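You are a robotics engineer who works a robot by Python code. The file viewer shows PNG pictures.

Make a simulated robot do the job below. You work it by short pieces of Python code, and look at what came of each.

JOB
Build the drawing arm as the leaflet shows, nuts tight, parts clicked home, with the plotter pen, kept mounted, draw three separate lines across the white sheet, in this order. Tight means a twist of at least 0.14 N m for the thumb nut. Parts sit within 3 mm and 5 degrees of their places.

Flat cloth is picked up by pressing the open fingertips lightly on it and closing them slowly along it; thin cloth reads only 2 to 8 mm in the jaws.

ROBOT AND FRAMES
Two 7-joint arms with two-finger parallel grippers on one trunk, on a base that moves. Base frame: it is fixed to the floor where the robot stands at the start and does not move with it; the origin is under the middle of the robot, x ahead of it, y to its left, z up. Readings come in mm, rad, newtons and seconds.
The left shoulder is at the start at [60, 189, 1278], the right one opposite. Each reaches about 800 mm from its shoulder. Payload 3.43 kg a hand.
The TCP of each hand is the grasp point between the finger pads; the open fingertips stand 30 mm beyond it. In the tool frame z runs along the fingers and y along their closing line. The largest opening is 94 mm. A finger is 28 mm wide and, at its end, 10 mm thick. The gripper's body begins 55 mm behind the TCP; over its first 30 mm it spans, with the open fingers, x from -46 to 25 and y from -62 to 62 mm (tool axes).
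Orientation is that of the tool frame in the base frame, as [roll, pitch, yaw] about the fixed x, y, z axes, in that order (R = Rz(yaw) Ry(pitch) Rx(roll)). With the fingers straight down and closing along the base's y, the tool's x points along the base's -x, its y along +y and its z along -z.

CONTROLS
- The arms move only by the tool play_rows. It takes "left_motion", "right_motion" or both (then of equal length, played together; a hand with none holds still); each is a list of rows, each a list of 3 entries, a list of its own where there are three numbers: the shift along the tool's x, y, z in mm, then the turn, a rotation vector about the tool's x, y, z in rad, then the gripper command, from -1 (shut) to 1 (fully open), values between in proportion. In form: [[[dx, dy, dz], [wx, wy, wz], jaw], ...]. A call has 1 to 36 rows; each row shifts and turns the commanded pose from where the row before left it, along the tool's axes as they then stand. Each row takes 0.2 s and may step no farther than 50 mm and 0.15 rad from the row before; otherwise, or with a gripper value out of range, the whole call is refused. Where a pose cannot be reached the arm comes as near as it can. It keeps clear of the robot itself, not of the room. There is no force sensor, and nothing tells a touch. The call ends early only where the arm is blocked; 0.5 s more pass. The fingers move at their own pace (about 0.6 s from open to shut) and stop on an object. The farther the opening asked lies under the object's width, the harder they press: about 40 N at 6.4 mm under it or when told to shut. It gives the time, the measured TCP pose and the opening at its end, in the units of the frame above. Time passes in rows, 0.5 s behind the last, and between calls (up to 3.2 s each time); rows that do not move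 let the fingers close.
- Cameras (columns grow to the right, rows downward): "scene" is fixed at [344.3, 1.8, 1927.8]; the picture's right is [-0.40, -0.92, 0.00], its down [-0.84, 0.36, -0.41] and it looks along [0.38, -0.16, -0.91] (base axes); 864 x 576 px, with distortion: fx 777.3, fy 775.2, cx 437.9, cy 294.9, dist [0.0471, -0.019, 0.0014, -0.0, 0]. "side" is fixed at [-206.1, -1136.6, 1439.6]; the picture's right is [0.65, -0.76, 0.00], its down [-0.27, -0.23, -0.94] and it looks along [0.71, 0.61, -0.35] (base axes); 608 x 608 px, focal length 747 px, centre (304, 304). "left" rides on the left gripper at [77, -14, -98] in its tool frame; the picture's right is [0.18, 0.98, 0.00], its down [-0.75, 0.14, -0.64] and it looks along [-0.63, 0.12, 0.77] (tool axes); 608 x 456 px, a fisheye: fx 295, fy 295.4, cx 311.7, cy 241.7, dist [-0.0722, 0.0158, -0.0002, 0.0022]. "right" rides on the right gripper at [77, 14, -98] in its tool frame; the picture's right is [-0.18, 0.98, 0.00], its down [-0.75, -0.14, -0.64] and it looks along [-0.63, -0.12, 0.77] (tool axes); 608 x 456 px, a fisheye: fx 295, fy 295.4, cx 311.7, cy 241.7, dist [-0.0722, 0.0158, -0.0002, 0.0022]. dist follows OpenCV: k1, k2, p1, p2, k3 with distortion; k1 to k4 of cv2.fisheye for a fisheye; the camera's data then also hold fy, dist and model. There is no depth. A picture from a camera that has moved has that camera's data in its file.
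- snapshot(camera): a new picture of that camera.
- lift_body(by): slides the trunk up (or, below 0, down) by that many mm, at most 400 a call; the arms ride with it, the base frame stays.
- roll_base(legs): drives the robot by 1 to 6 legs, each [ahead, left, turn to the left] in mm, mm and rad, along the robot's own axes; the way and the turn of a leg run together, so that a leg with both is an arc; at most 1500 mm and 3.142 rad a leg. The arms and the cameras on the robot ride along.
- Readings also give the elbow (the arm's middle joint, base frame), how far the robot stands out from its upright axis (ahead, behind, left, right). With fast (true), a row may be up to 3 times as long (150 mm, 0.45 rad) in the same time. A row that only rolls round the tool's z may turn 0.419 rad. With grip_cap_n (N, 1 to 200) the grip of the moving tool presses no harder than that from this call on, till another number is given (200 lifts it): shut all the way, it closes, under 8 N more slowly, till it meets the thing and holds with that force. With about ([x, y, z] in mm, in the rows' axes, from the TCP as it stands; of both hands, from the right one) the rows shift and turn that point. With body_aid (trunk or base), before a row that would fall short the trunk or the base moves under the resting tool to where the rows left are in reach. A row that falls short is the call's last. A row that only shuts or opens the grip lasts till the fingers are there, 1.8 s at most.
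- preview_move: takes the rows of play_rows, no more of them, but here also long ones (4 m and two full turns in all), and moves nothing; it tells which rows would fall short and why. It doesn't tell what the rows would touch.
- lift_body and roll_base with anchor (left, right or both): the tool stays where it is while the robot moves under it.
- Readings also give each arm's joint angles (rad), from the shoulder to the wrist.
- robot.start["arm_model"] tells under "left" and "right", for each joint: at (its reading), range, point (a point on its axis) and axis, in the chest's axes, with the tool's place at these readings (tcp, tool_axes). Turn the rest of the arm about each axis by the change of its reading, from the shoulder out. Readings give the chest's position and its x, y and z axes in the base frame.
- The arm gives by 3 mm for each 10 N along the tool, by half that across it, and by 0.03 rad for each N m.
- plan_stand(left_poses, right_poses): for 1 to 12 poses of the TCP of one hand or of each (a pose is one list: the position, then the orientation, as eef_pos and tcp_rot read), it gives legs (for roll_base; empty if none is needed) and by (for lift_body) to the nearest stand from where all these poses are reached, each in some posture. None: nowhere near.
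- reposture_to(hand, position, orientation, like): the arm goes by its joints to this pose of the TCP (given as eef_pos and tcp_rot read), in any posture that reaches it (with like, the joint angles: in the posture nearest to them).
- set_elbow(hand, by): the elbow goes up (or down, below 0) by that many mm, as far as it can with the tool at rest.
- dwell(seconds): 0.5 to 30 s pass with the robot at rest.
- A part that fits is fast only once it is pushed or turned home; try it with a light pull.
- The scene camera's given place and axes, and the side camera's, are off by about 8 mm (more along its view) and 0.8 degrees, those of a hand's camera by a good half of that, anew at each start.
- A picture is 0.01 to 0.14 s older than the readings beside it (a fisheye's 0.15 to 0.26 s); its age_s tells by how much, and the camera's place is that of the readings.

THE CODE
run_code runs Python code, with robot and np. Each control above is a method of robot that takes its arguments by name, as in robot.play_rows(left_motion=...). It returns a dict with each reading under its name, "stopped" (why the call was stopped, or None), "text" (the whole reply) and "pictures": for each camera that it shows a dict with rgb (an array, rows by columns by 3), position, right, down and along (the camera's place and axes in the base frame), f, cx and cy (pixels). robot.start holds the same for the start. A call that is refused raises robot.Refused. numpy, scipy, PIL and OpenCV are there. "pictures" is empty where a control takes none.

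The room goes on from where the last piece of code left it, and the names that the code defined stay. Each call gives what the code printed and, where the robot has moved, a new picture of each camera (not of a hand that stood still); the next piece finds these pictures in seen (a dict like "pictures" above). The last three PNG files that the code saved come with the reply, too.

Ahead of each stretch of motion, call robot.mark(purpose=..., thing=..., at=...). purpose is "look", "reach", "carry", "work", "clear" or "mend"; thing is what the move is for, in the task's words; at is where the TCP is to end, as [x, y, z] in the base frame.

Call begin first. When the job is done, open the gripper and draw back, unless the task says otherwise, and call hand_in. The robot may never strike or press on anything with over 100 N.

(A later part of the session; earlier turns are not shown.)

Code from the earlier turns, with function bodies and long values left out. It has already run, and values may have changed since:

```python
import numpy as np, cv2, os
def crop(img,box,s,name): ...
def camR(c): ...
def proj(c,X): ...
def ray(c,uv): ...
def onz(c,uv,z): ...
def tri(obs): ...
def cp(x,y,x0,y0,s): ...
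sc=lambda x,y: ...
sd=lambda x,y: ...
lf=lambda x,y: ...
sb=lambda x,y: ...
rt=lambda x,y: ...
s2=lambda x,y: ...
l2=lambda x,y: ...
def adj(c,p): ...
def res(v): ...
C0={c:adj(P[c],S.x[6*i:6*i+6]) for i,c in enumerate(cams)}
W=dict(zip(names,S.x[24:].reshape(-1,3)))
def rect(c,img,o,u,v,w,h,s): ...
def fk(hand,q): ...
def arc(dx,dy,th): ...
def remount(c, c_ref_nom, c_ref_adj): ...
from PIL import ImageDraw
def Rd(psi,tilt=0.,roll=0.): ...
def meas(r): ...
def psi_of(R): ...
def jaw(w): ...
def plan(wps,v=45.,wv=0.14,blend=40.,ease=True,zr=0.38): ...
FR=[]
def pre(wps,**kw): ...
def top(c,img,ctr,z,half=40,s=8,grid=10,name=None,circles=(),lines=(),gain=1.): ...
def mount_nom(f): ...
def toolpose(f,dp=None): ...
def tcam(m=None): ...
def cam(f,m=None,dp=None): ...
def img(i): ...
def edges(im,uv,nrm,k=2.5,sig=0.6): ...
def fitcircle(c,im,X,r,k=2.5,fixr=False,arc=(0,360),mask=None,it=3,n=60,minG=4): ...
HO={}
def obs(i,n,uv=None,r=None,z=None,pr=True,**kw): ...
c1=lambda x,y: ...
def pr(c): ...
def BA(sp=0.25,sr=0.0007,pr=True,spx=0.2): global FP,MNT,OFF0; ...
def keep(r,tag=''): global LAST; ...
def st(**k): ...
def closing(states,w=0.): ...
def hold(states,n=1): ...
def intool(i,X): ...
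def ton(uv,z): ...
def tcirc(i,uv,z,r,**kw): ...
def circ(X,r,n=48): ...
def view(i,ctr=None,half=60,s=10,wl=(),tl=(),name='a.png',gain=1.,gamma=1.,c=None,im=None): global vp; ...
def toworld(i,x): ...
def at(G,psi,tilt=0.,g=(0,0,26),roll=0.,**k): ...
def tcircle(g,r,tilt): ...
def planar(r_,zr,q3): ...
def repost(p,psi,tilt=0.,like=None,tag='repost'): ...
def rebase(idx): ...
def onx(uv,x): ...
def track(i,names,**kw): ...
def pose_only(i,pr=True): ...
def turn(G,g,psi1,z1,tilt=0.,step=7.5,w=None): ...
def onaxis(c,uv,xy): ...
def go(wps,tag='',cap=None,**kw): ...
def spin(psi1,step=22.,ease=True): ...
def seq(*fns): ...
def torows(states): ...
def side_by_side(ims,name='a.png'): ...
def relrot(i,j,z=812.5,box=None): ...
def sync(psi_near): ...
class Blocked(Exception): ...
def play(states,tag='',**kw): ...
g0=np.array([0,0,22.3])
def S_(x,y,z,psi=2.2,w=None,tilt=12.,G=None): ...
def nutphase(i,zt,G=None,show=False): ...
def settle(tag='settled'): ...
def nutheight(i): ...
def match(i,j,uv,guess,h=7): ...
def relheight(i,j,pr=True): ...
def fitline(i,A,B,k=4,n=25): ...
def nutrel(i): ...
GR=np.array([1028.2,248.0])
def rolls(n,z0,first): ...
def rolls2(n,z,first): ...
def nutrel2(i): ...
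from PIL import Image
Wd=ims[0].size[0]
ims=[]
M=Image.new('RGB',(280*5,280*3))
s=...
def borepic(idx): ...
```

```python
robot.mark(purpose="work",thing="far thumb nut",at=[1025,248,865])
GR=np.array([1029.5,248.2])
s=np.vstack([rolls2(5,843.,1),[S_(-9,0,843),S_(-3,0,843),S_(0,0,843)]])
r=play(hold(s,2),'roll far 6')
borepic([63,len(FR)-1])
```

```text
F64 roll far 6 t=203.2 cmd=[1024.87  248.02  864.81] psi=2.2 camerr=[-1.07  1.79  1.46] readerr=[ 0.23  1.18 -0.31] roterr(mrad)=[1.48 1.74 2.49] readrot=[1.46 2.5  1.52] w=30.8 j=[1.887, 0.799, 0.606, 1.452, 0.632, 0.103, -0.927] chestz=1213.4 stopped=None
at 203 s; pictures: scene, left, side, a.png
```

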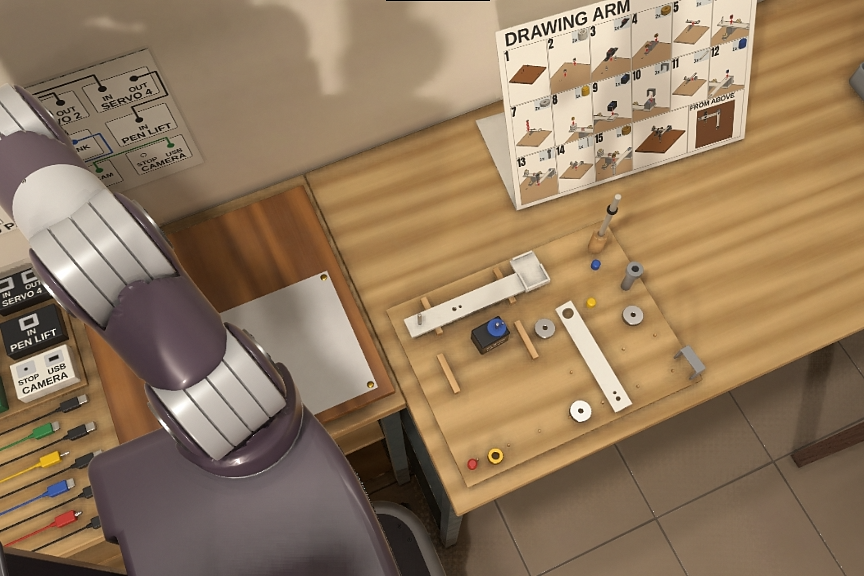

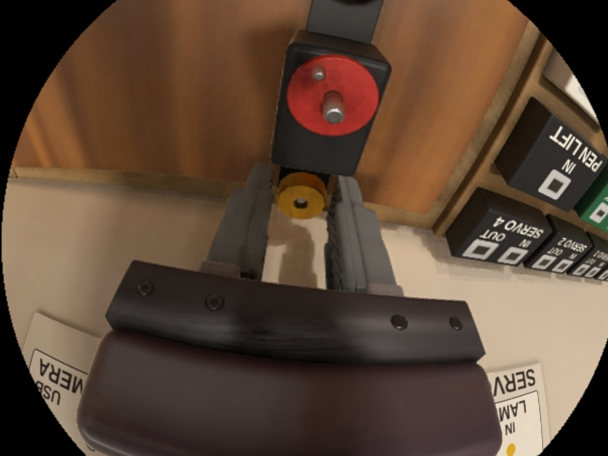

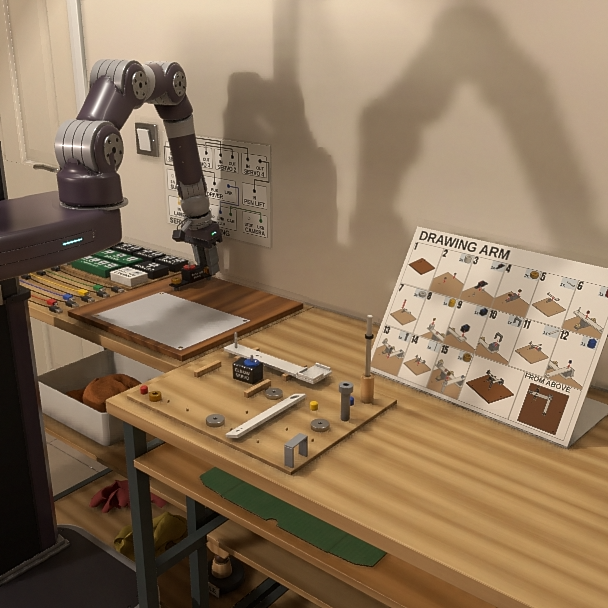

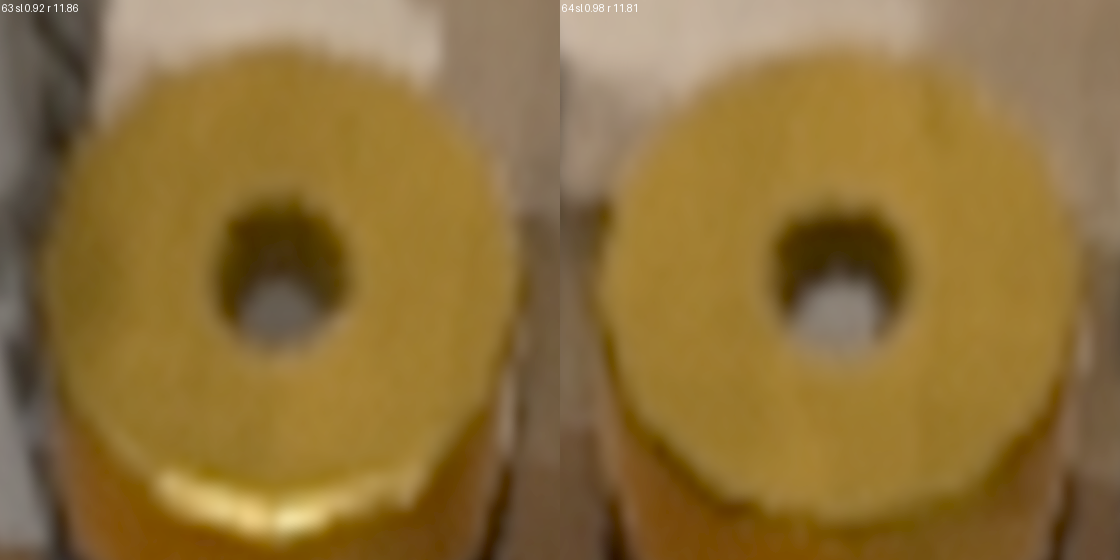

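```python
robot.mark(purpose="work",thing="far thumb nut",at=[1024,250,863])
GR=np.array([1028.8,248.0])
s=closing(hold(turn(GR,g0,22,841.8,tilt=12,step=7)))
r=play(hold(s),'grip nutB',grip_cap_n=25)
r=play(hold(turn(GR,g0,17,841.8,tilt=12,step=2.5),2),'twist nutB 5')
```

```text
F65 grip nutB t=205.3 cmd=[1024.5   246.26  863.61] psi=22.0 camerr=[-0.31  2.09  0.82] readerr=[1.2  0.74 1.59] roterr(mrad)=[2.63 2.48 3.58] readrot=[3.09 1.73 4.37] w=22.7 j=[1.843, 1.087, 0.033, 1.834, 0.728, -0.031, -0.642] chestz=1214.6 stopped=None
F66 twist nutB 5 t=206.3 cmd=[1024.37  246.64  863.61] psi=17.0 camerr=[-0.73  1.22  1.1 ] readerr=[0.83 0.66 1.59] roterr(mrad)=[-2.86 -0.25  6.77] readrot=[-2.26 -1.29  7.35] w=22.3 j=[1.855, 0.941, 0.321, 1.662, 0.637, 0.009, -0.649] chestz=1214.6 stopped=None
at 206 s; pictures: scene, left, side
```

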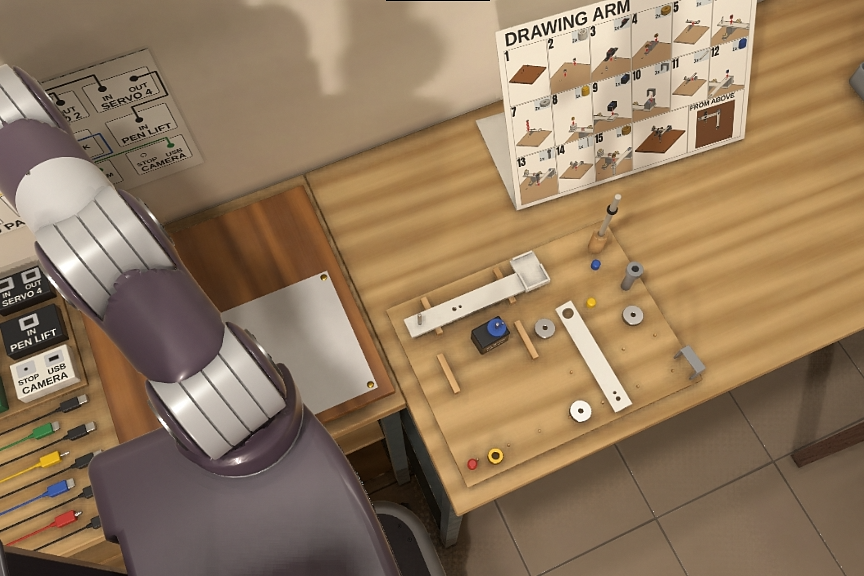

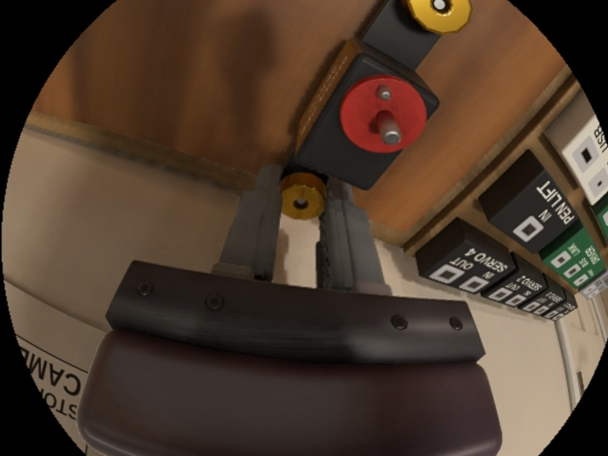

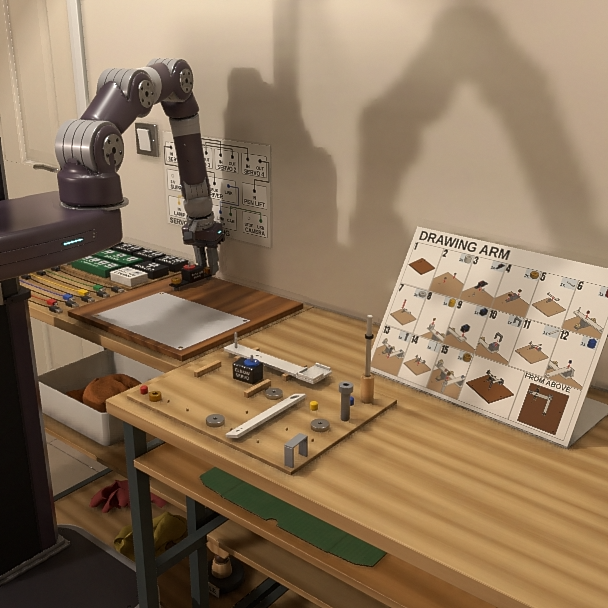

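```python
r=play(hold(turn(GR,g0,13,841.8,tilt=12,step=2.),2),'twist nutB 9')
```

```text
F67 twist nutB 9 t=207.1 cmd=[1024.28  246.96  863.61] psi=13.0 camerr=[0.2  0.95 1.39] readerr=[-0.38  2.24  0.79] roterr(mrad)=[-5.24  0.18  7.82] readrot=[-1.88 -3.08 10.16] w=22.4 j=[1.864, 0.883, 0.436, 1.583, 0.623, 0.037, -0.707] chestz=1214.7 stopped=None
at 207 s; pictures: scene, left, side
```

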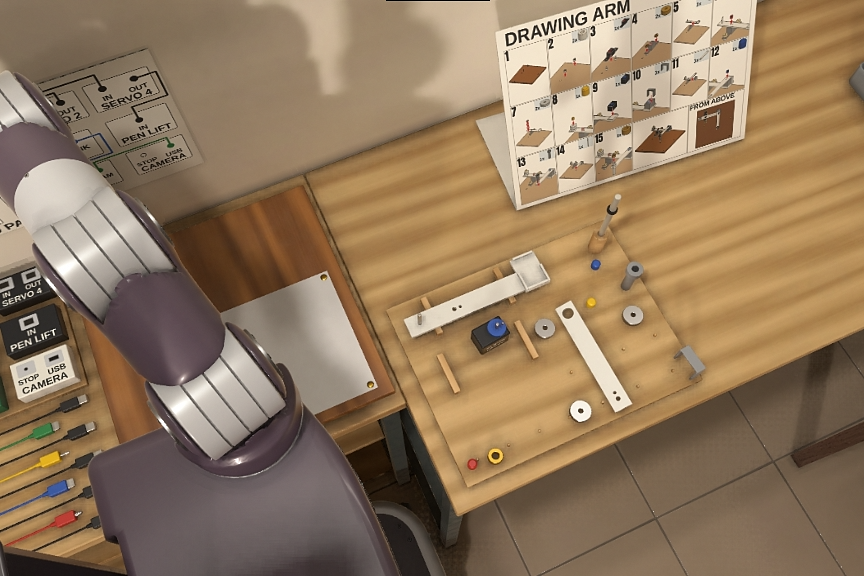

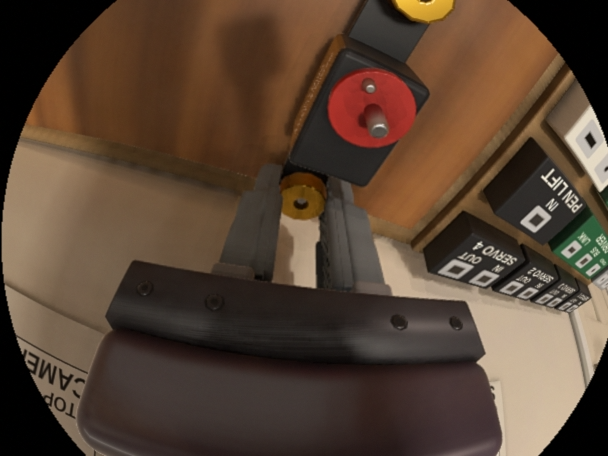

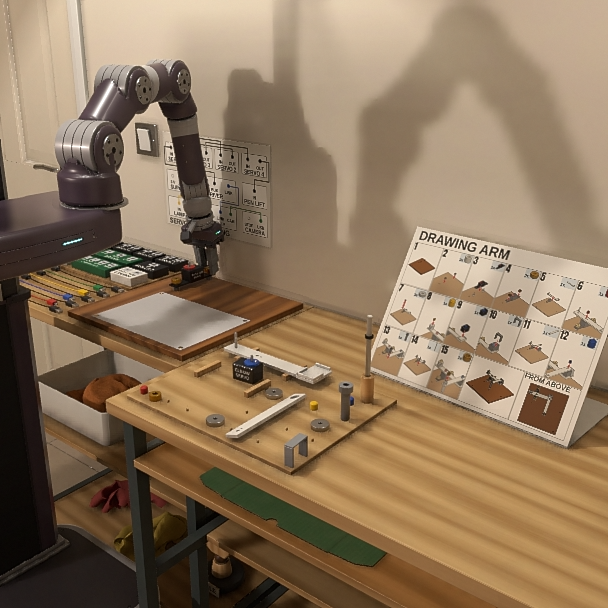

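```python
r=play(hold(turn(GR,g0,5,841.8,tilt=12,step=2.7),2),'twist nutB 17')
```

```text
F68 twist nutB 17 t=208.2 cmd=[1024.18  247.6   863.61] psi=5.0 camerr=[-1.27  0.34  0.27] readerr=[0.72 0.6  1.69] roterr(mrad)=[-4.48  2.38 13.1 ] readrot=[-4.61  1.01 13.37] w=22.4 j=[1.881, 0.803, 0.6, 1.459, 0.616, 0.094, -0.85] chestz=1214.6 stopped=None
at 208 s; pictures: scene, left, side
```

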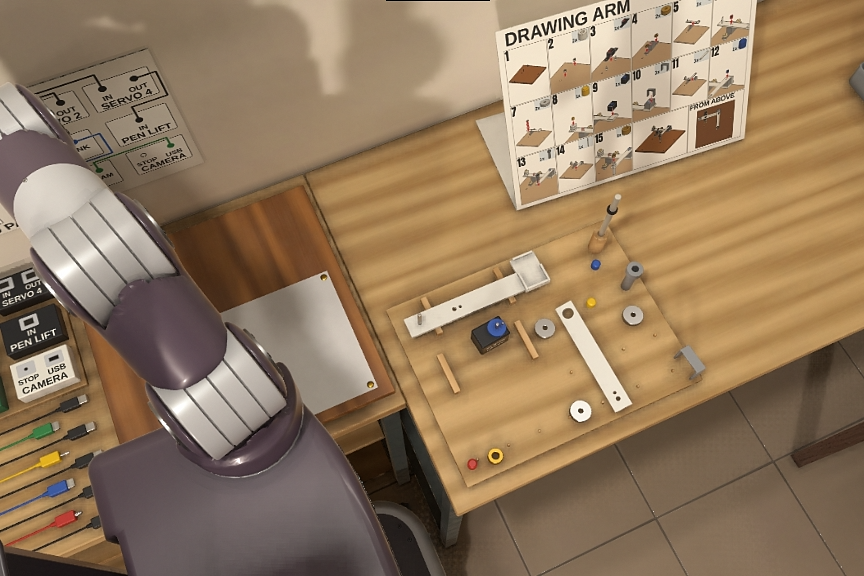

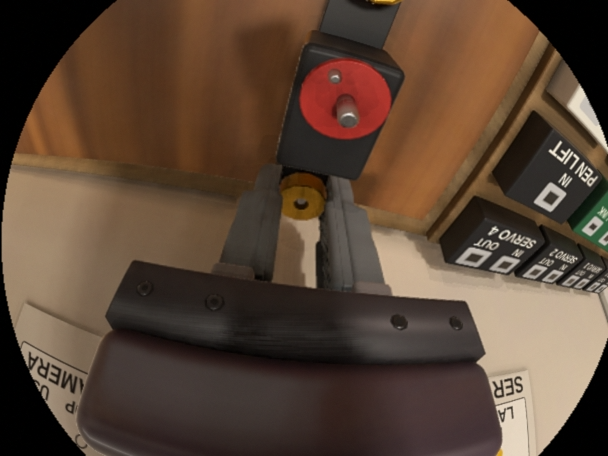

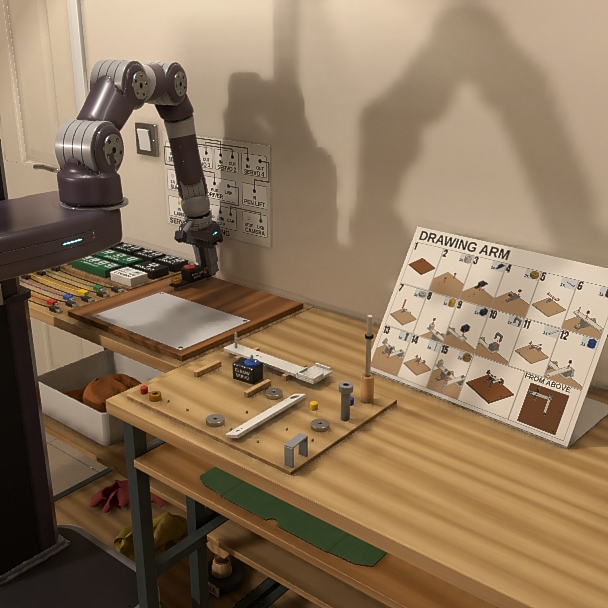

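```python
print(C0.keys() if isinstance(C0,dict) else type(C0))
sc=robot.snapshot(camera='scene')['pictures']['scene']['rgb']
A=top(C0['scene'],sc,(720,-245),824,half=(90,140),s=4,grid=20,circles=[(*W['ua hole'][:2],3.3),(*W['ua pin'][:2],2.3)])
B=top(cam(9),img(9),(720,-245),824,half=(90,140),s=4,grid=20,circles=[(*W['ua hole'][:2],3.3),(*W['ua pin'][:2],2.3)])
M=Image.new('RGB',(1120,1440)); M.paste(A,(0,0)); M.paste(B,(0,720)); M.save('a.png')
Image.fromarray(img(46)).resize((1216,912),Image.LANCZOS).save('b.png')
Image.fromarray(img(9)).resize((1216,912),Image.LANCZOS).save('c.png')
```

```text
dict_keys(['scene', 'side', 'left', 'right'])
at 208 s; pictures: a.png, b.png, c.png
```

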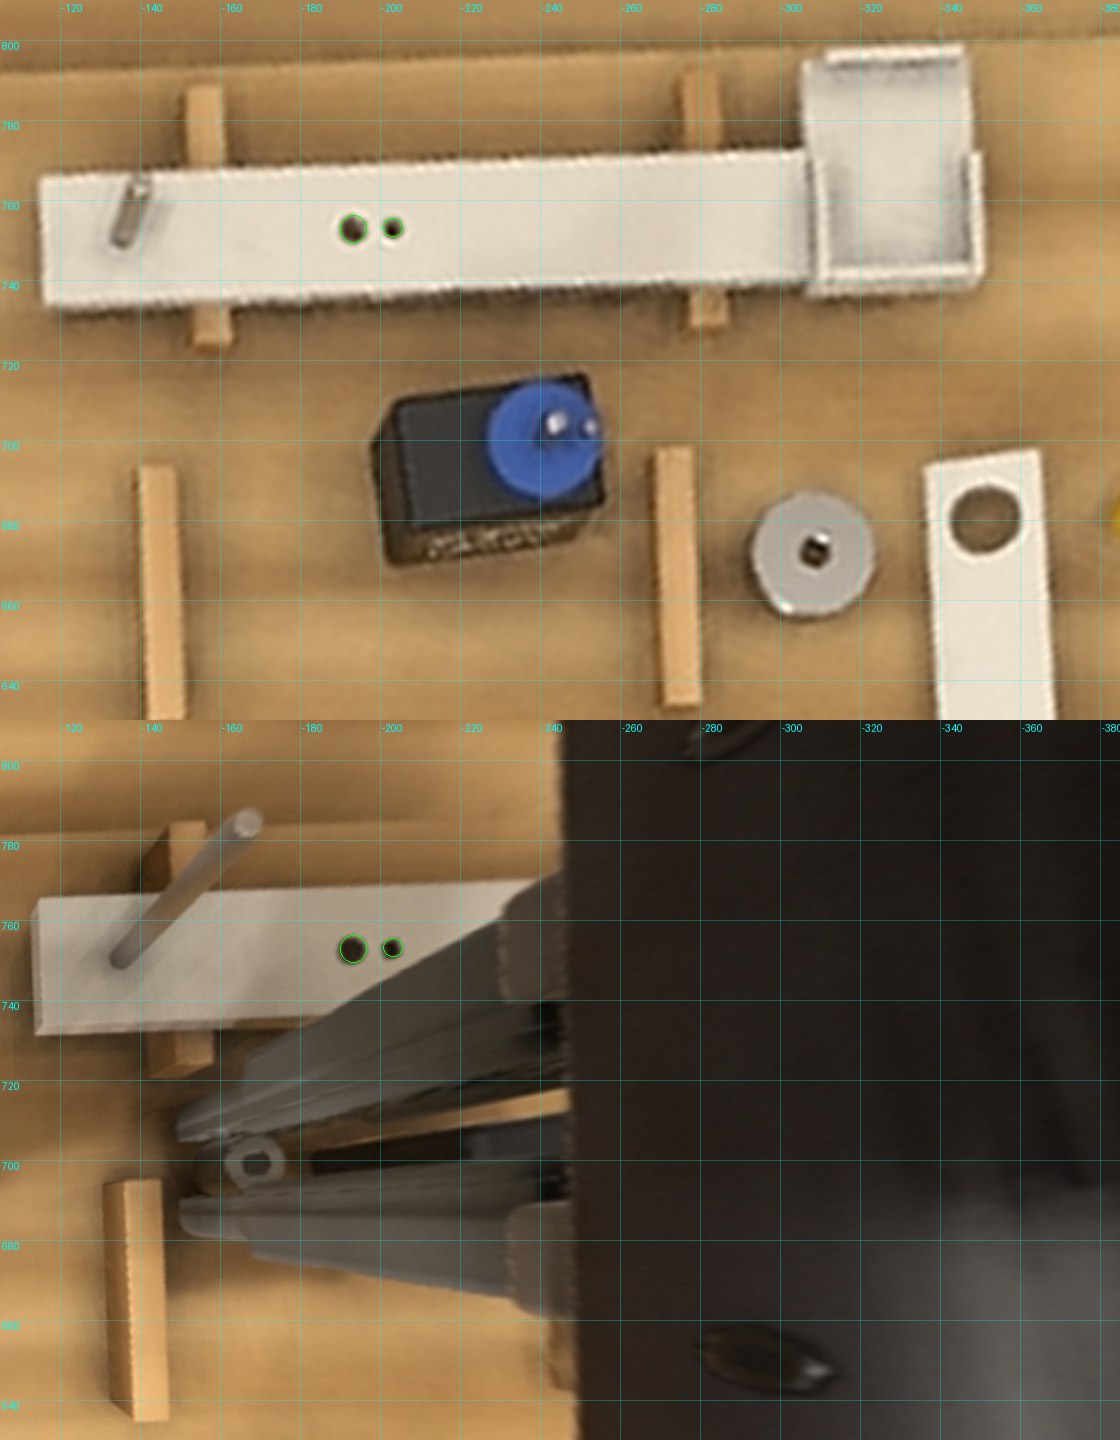

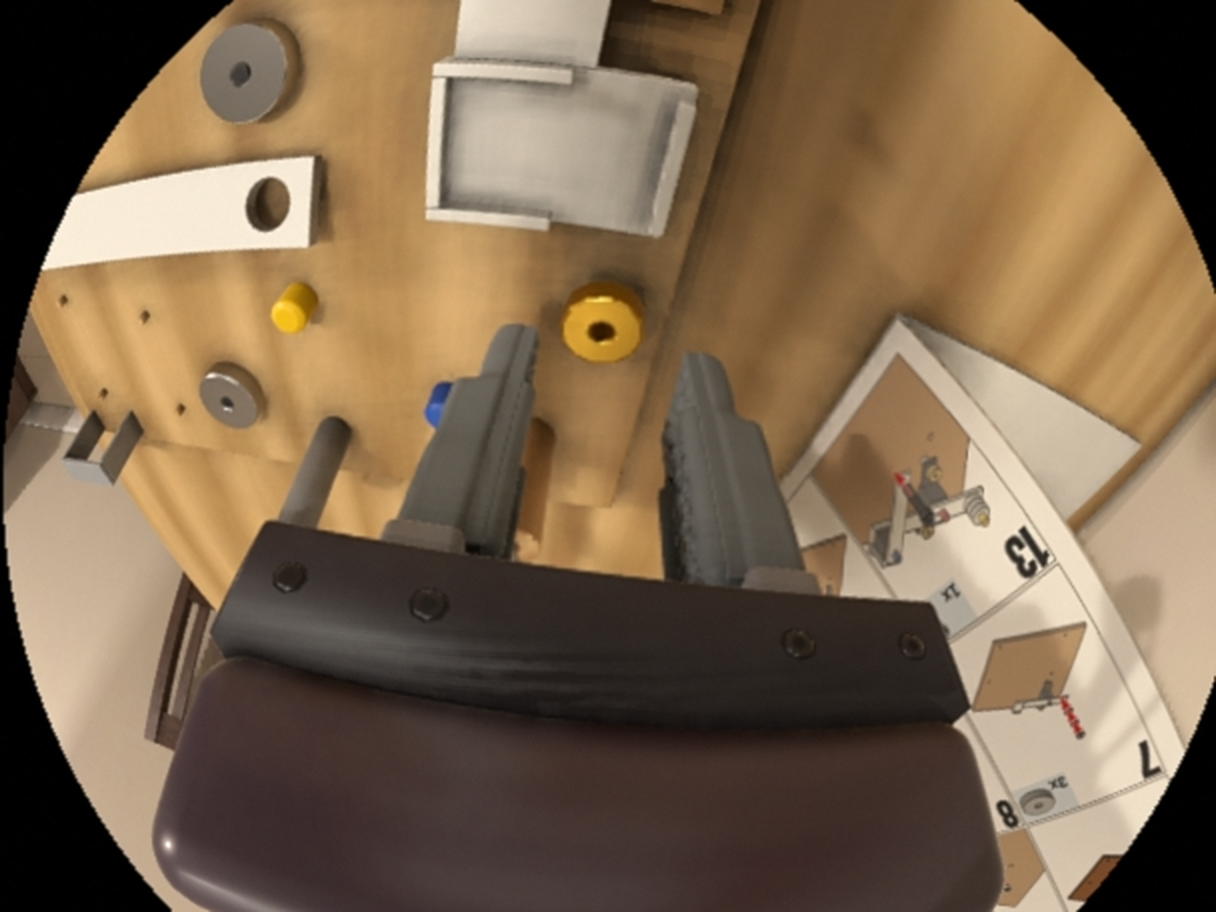

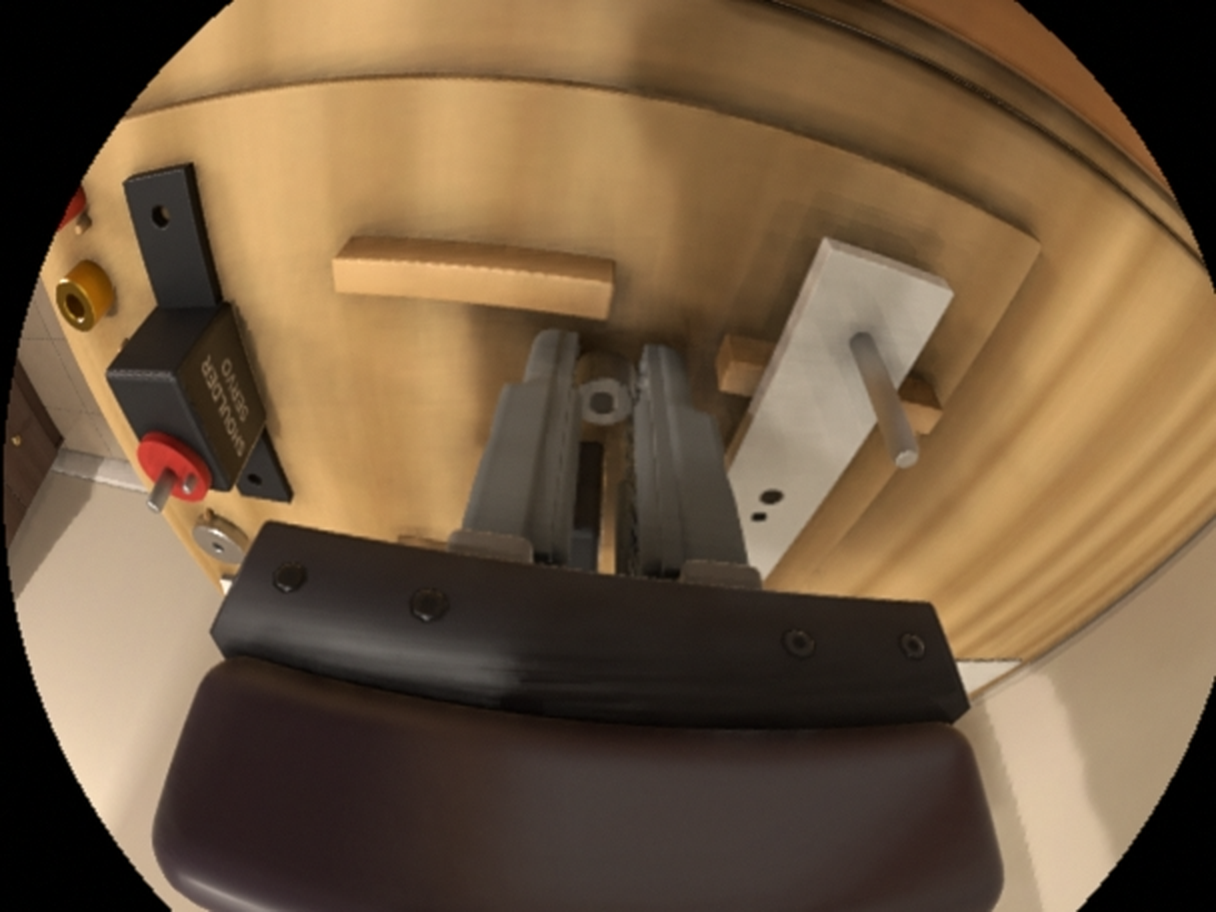

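```python
robot.mark(purpose="work",thing="far thumb nut",at=[1024,248,864])
r=play(hold(turn(GR,g0,2.2,841.8,tilt=12,step=3),1),'twist nutB 20')
robot.mark(purpose="reach",thing="upper arm",at=[753,-203,876])
wps=[dict(p=[1018,247,920],w=32,b=20),dict(p=[985,130,940],tilt=0,psi=-15,w=42),dict(p=[905,-80,935],psi=-55,b=80),dict(p=[753,-203.3,915],psi=-88.2,b=25),dict(z=876)]
s=seq(lambda:np.array([st(w=31),st(w=31)]),lambda:hold(plan(wps),2))
print(len(s))
r=play(s,'over upper arm')
i=len(FR)-1
for n in ('ua hole','ua pin','post'): obs(i,n)
view(i,W['ua pin'],(110,90),5,wl=[circ(W['ua hole'],3.3),circ(W['ua pin'],2.3)])
```

```text
F69 twist nutB 20 t=208.9 cmd=[1024.17  247.82  863.61] psi=2.2 camerr=[0.48 0.68 1.02] readerr=[0.63 0.48 1.59] roterr(mrad)=[-2.88 -0.8  11.39] readrot=[-1.58  0.37 15.86] w=22.4 j=[1.887, 0.784, 0.644, 1.426, 0.616, 0.108, -0.902] chestz=1214.6 stopped=None
20
F70 over upper arm t=213.3 cmd=[ 753.  -203.3  876. ] psi=-88.2 camerr=[-1.24 -1.26 -0.79] readerr=[ 1.  -1.1  0. ] roterr(mrad)=[ 3.91 -0.44 -1.22] readrot=[ 3.02 -0.5   0.79] w=41.5 j=[0.367, 0.81, 0.41, 1.784, -0.01, 0.14, -0.354] chestz=1214.2 stopped=None
70 ua hole [ 751.64 -194.    823.6 ] r 3.39 e 0.08 ok 1.00 [305.49 158.22]
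70 ua pin [ 751.98 -203.95  823.65] r 2.37 e 0.06 ok 1.00 [302.56 173.54]
70 post [ 750.67 -136.24  857.82] r 2.45 e 0.17 ok 1.00 [332.59  66.16]
view origin 194 82 scale 5
at 213 s; pictures: scene, left, side, a.png
```

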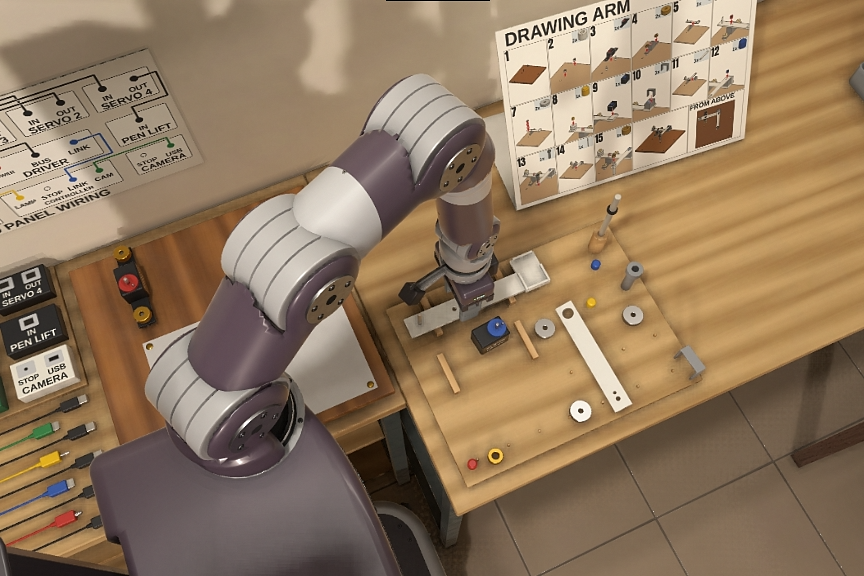

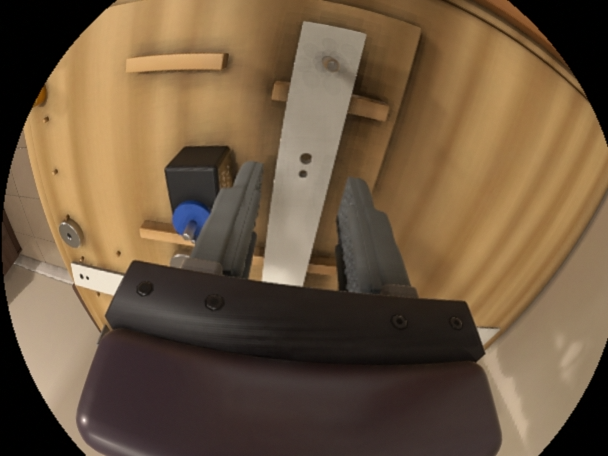

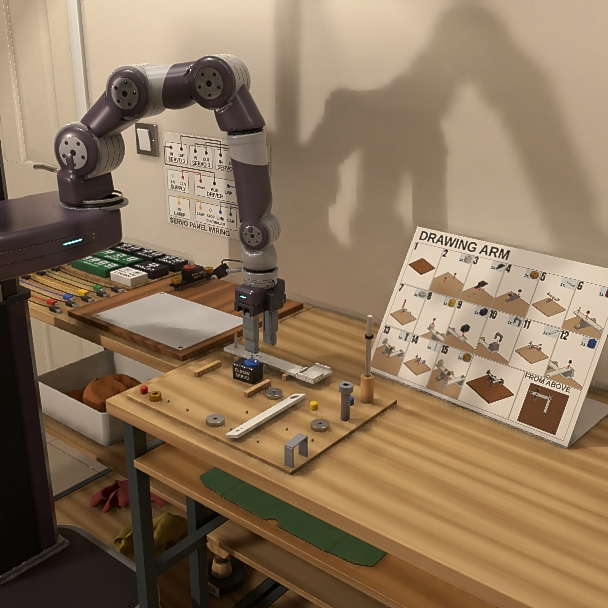

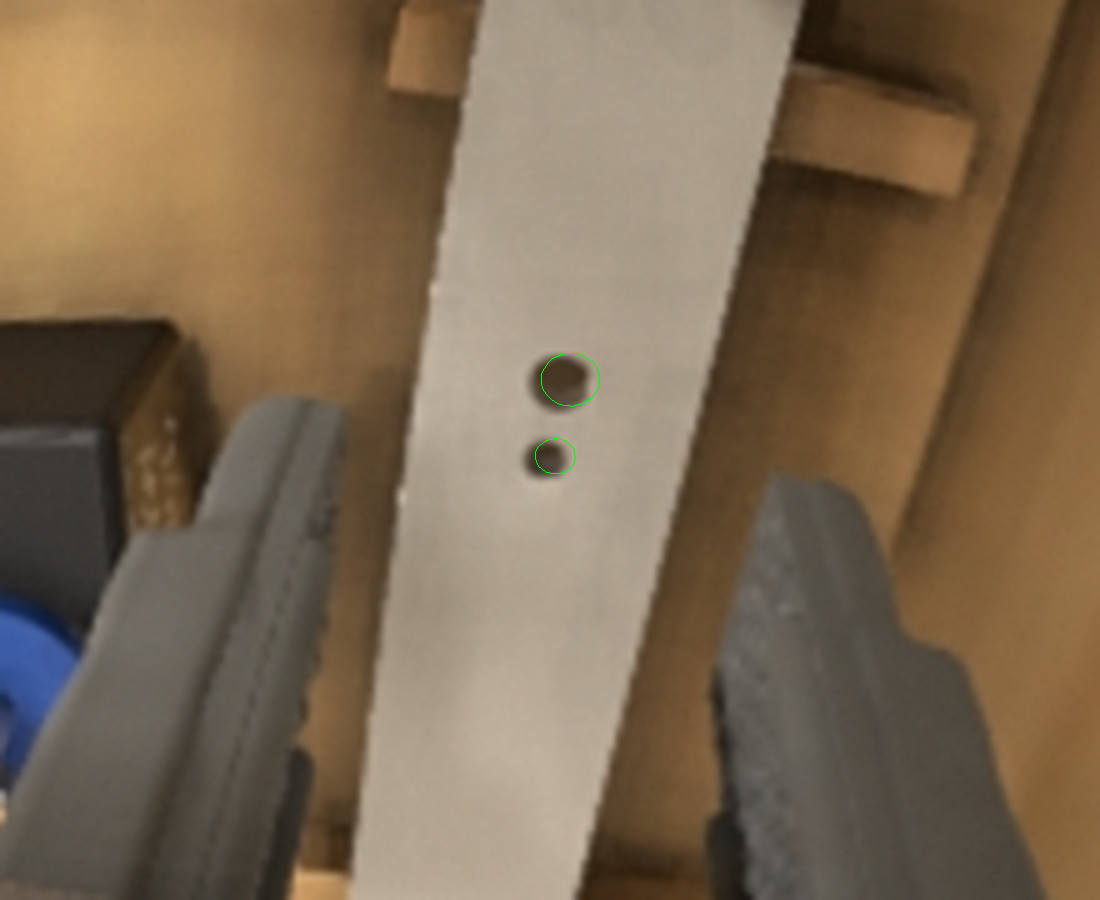

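```python
pose_only(i); print(intool(i,W['ua pin']),intool(i,W['ua hole']))
robot.mark(purpose="reach",thing="upper arm",at=[753.2,-203,847.2])
s=closing(hold(plan([dict(p=[753.2,-202.8,847.2])],v=14)))
r=play(hold(s),'grip upper arm',grip_cap_n=40)
i=len(FR)-1
for n in ('ua hole','ua pin','post'): obs(i,n,k=4)
pose_only(i); print(intool(i,W['ua pin']),intool(i,W['ua hole']))
view(i,W['ua pin'],(110,90),5,wl=[circ(W['ua hole'],3.3),circ(W['ua pin'],2.3)])
```

```text
dp [0.76 0.83 0.27] true-cmd [-0.48 -0.42 -0.52] res [ 0.51  0.18  0.41  0.11 -0.61 -0.23]
[ 0.24  0.47 51.83] [10.17  0.49 51.91]
F71 grip upper arm t=215.8 cmd=[ 753.2 -202.8  847.2] psi=-88.2 camerr=[ 0.43  1.59 -0.  ] readerr=[0.1 0.6 0. ] roterr(mrad)=[ 5.24  0.36 -0.53] readrot=[ 4.02 -0.47  0.79] w=31.6 j=[0.37, 0.892, 0.431, 1.728, -0.014, 0.096, -0.354] chestz=1214.2 stopped=None
71 ua hole [ 753.26 -192.61  823.6 ] r 3.44 e 0.12 ok 1.00 [303.6  184.65]
71 ua pin [ 753.61 -202.77  823.65] r 2.46 e 0.10 ok 1.00 [300.23 202.17]
71 post [ 750.9  -134.81  857.82] r 2.29 e 0.34 ok 1.00 [332.96  77.8 ]
dp [-0.26 -0.56  0.16] true-cmd [0.17 1.03 0.16] res [-0.5   0.11 -0.42 -0.31  0.56  0.14]
[-1.64 -0.29 23.69] [ 8.3  -0.32 23.8 ]
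view origin 189 111 scale 5
at 216 s; pictures: scene, left, side, a.png
```

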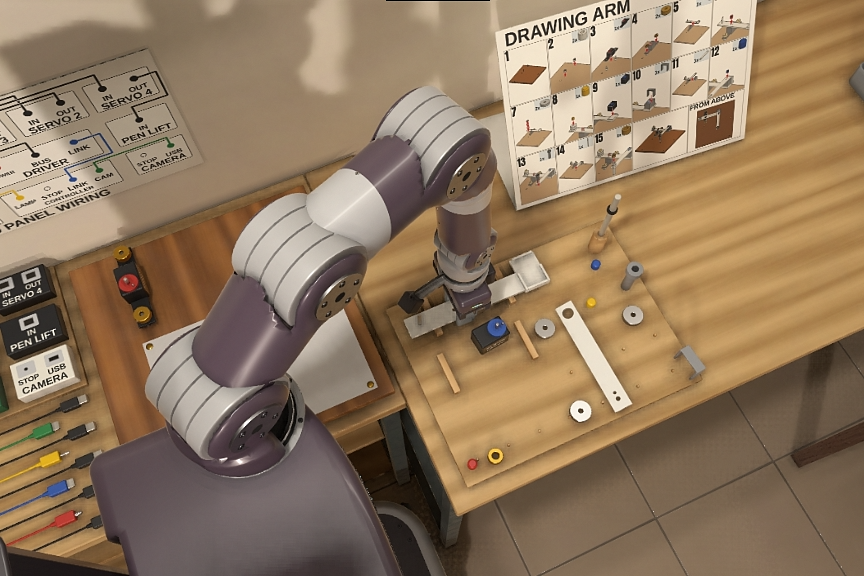

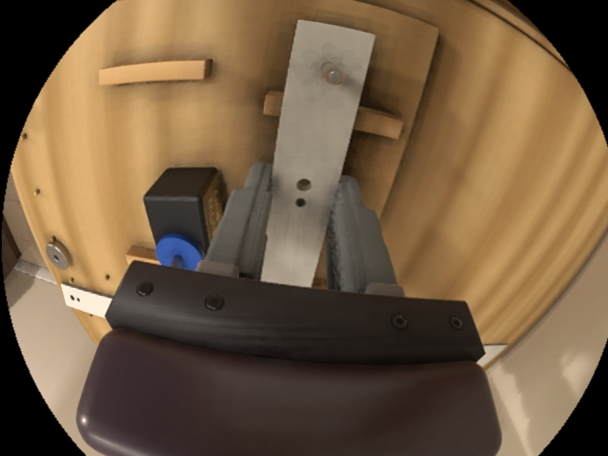

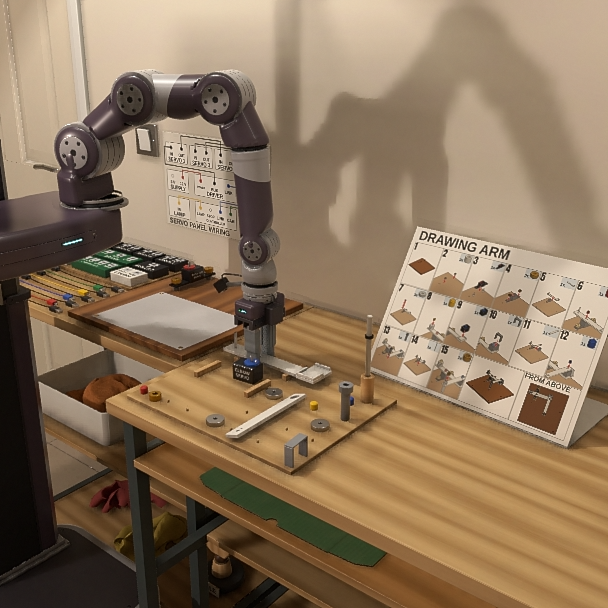

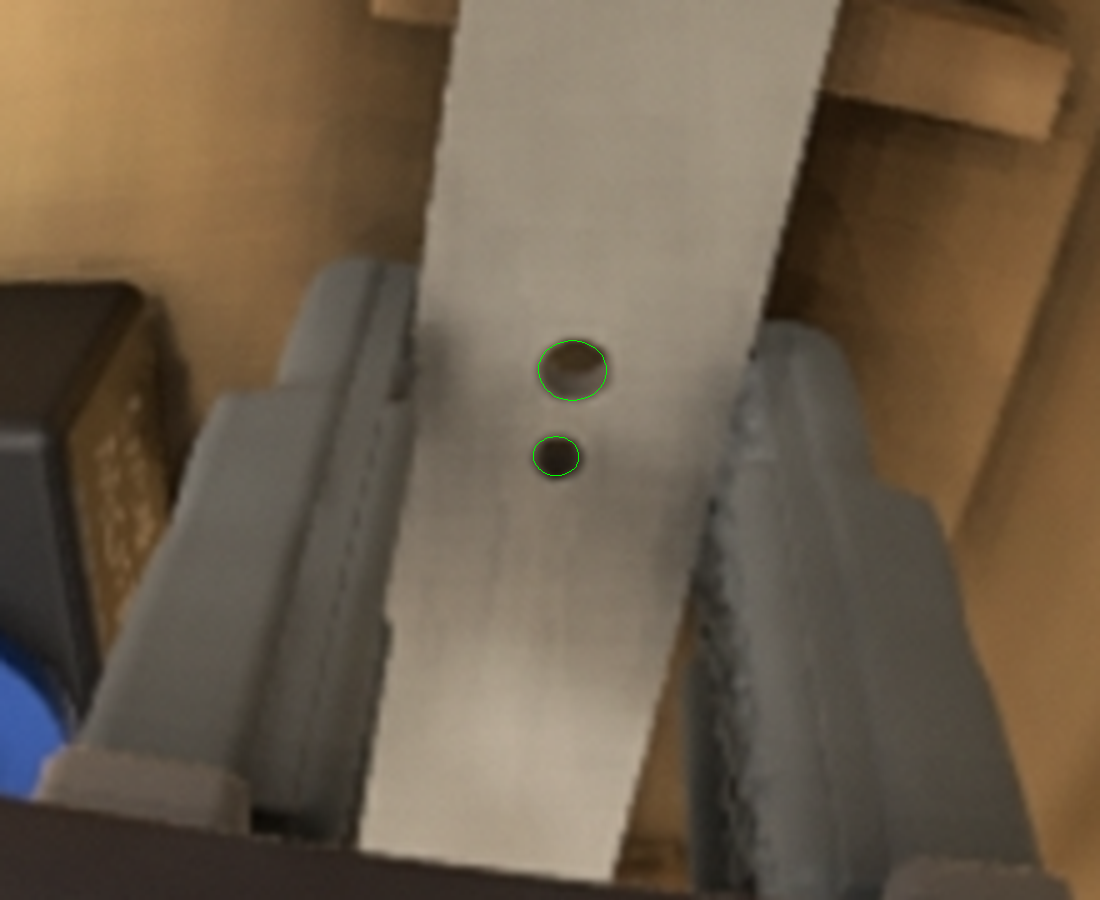

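```python
gH=tcirc(71,HO[71,'ua hole'],23.75,3.4)[0]; gP=tcirc(71,HO[71,'ua pin'],23.75,2.4)[0]; print(gH,gP)
for i,uv in ((60,(337,56)),(63,(339,56)),(64,(319,73)),(66,(384,93)),(67,(370,86)),(68,(335,76)),(58,(301,108))):
    FR[i].pop('dp',None); obs(i,'shorn',k=4,pr=False); obs(i,'shorn',uv=HO[i,'shorn'],k=2,pr=False); pose_only(i,False)
    c=cam(i); X=fitcircle(c,img(i),onz(c,uv,867.9),1.5,k=2,minG=3); Y=fitcircle(c,img(i),W['sshaft'],2.1,k=2)
    d=X[0]-W['shorn']; print(i,X[0],round(X[1],2),'r %.2f az %.1f'%(np.hypot(*d[:2]),np.degrees(np.arctan2(d[1],d[0]))),Y[0],round(Y[1],2))
ims=[top(cam(i),img(i),W['shorn'],867.9,half=18,s=15,grid=0,circles=[(*W['shorn'][:2],10)]) for i in (60,64,66)]
side_by_side(ims)
```

```text
[ 8.43 -0.09 23.75] [-1.81 -0.05 23.75]
60 [954.23 240.36 867.9 ] 1.23 r 10.10 az -141.9 [962.37 246.67 876.05] 2.34
63 [954.21 240.41 867.9 ] 1.22 r 10.09 az -142.2 [962.31 246.63 876.05] 2.34
64 [953.43 239.97 867.9 ] 1.92 r 10.97 az -142.9 [962.47 246.6  876.05] 2.45
66 [953.62 239.56 867.9 ] 1.88 r 11.08 az -140.6 [962.34 246.67 876.05] 2.4
67 [954.17 240.39 867.9 ] 1.26 r 10.13 az -142.2 [962.34 246.69 876.05] 2.38
68 [952.95 239.54 867.9 ] 1.3 r 11.62 az -142.6 [962.37 246.54 876.05] 2.4
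58 [952.63 240.34 867.9 ] 1.4 r 11.42 az -146.8 [962.65 246.65 876.05] 1.98
at 216 s; pictures: a.png
```

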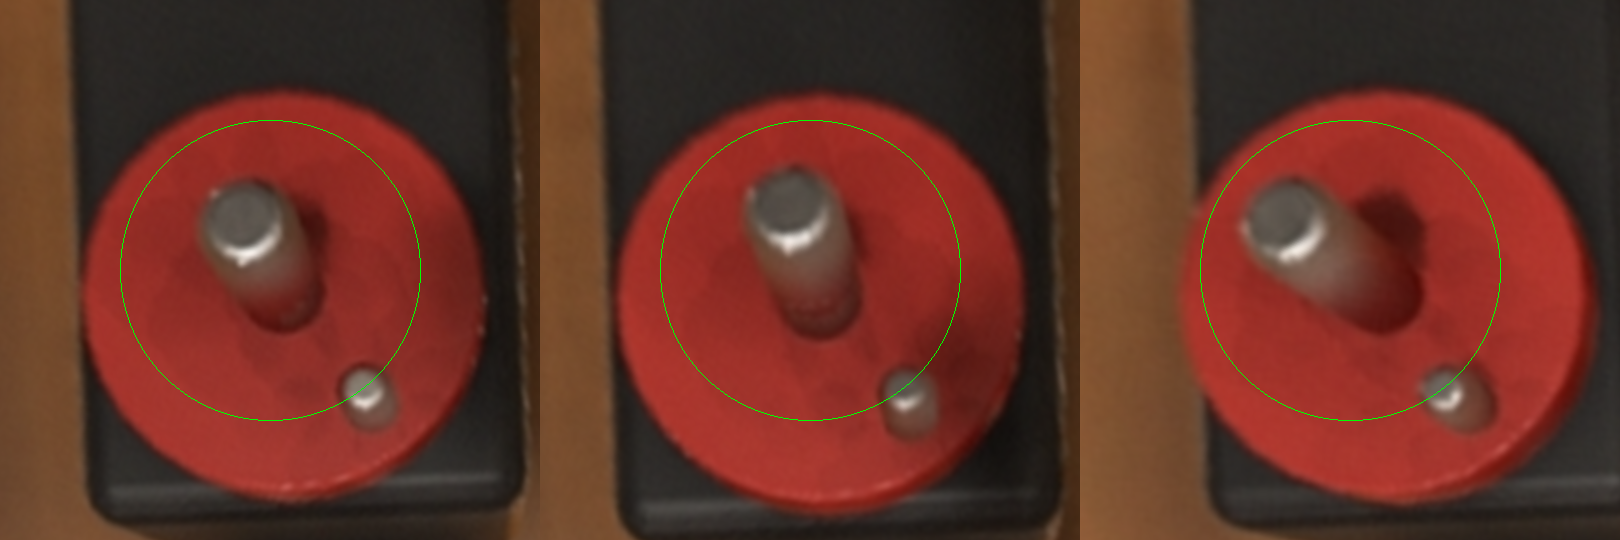

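```python
W['sshaft'][:2]=[962.3,246.62]
gH=np.array([8.35,-0.1,23.75])
T=at([962.3,246.6,876+7+6],-142,0,g=gH); print(T)
wps=[dict(z=915,b=30),dict(p=[900,-80,935],psi=-105,b=80),dict(p=[T['p'][0],T['p'][1]-5,932],psi=-142,b=20),T]
pre(wps)
```

```text
{'p': array([955.78, 241.38, 912.75]), 'psi': -142, 'tilt': 0, 'roll': 0.0}
15 rows
every row is in reach
at 216 s; pictures: scene, side
```

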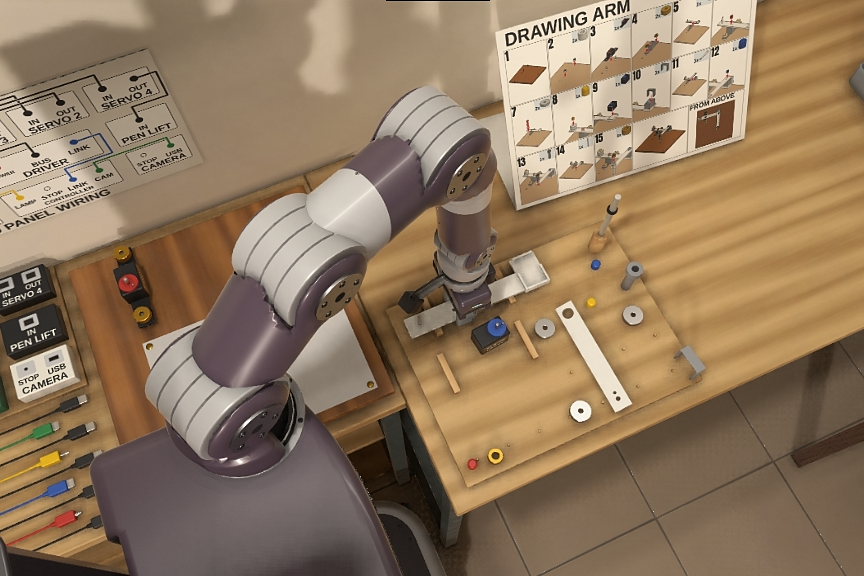

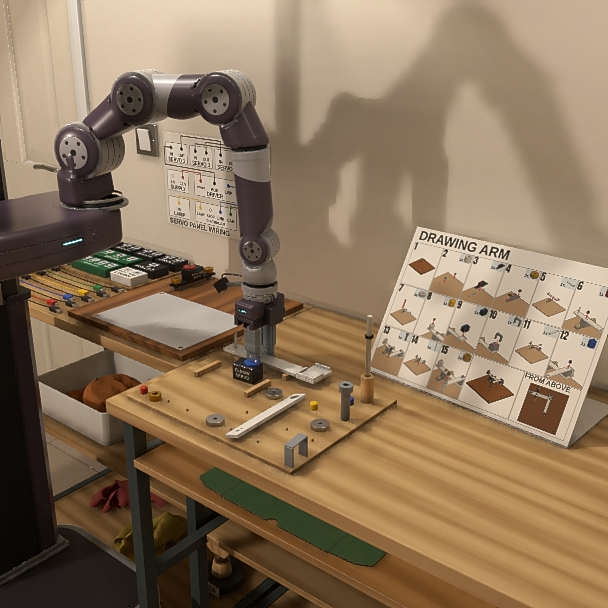

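```python
robot.mark(purpose="carry",thing="upper arm",at=list(T['p']))
r=play(hold(plan(wps,v=36),2),'upper arm over shaft')
i=len(FR)-1
print(tcirc(i,HO[71,'ua hole'],23.75,3.4),tcirc(i,HO[71,'ua pin'],23.75,2.4))
view(i,(330,170),(150,120),4,wl=[circ(np.r_[W['studF top'][:2],842.9],11.8),circ(W['studF top'],2.4),circ(np.r_[W['studN top'][:2],842.9],11.8),circ(W['sshaft'],2.4),circ(W['shorn'],14),circ(W['pin3'],5)],gamma=.8)
```

```text
F72 upper arm over shaft t=220.8 cmd=[955.78 241.38 912.75] psi=-142.0 camerr=[-0.61  2.95  0.74] readerr=[-1.08  2.82  0.75] roterr(mrad)=[ 0.52 -3.47  6.28] readrot=[0.47 0.37 7.77] w=31.6 j=[1.902, 0.709, 0.401, 1.799, 0.005, 0.229, -2.838] chestz=1213.4 stopped=None
(array([ 8.35, -0.02, 23.75]), np.float64(3.4974990499174896), np.float64(0.1166777806310059), np.float64(1.0)) (array([-1.95,  0.03, 23.75]), np.float64(2.3977185875089373), np.float64(0.11415336448414629), np.float64(1.0))
view origin 180 50 scale 4
at 221 s; pictures: scene, left, side, a.png
```

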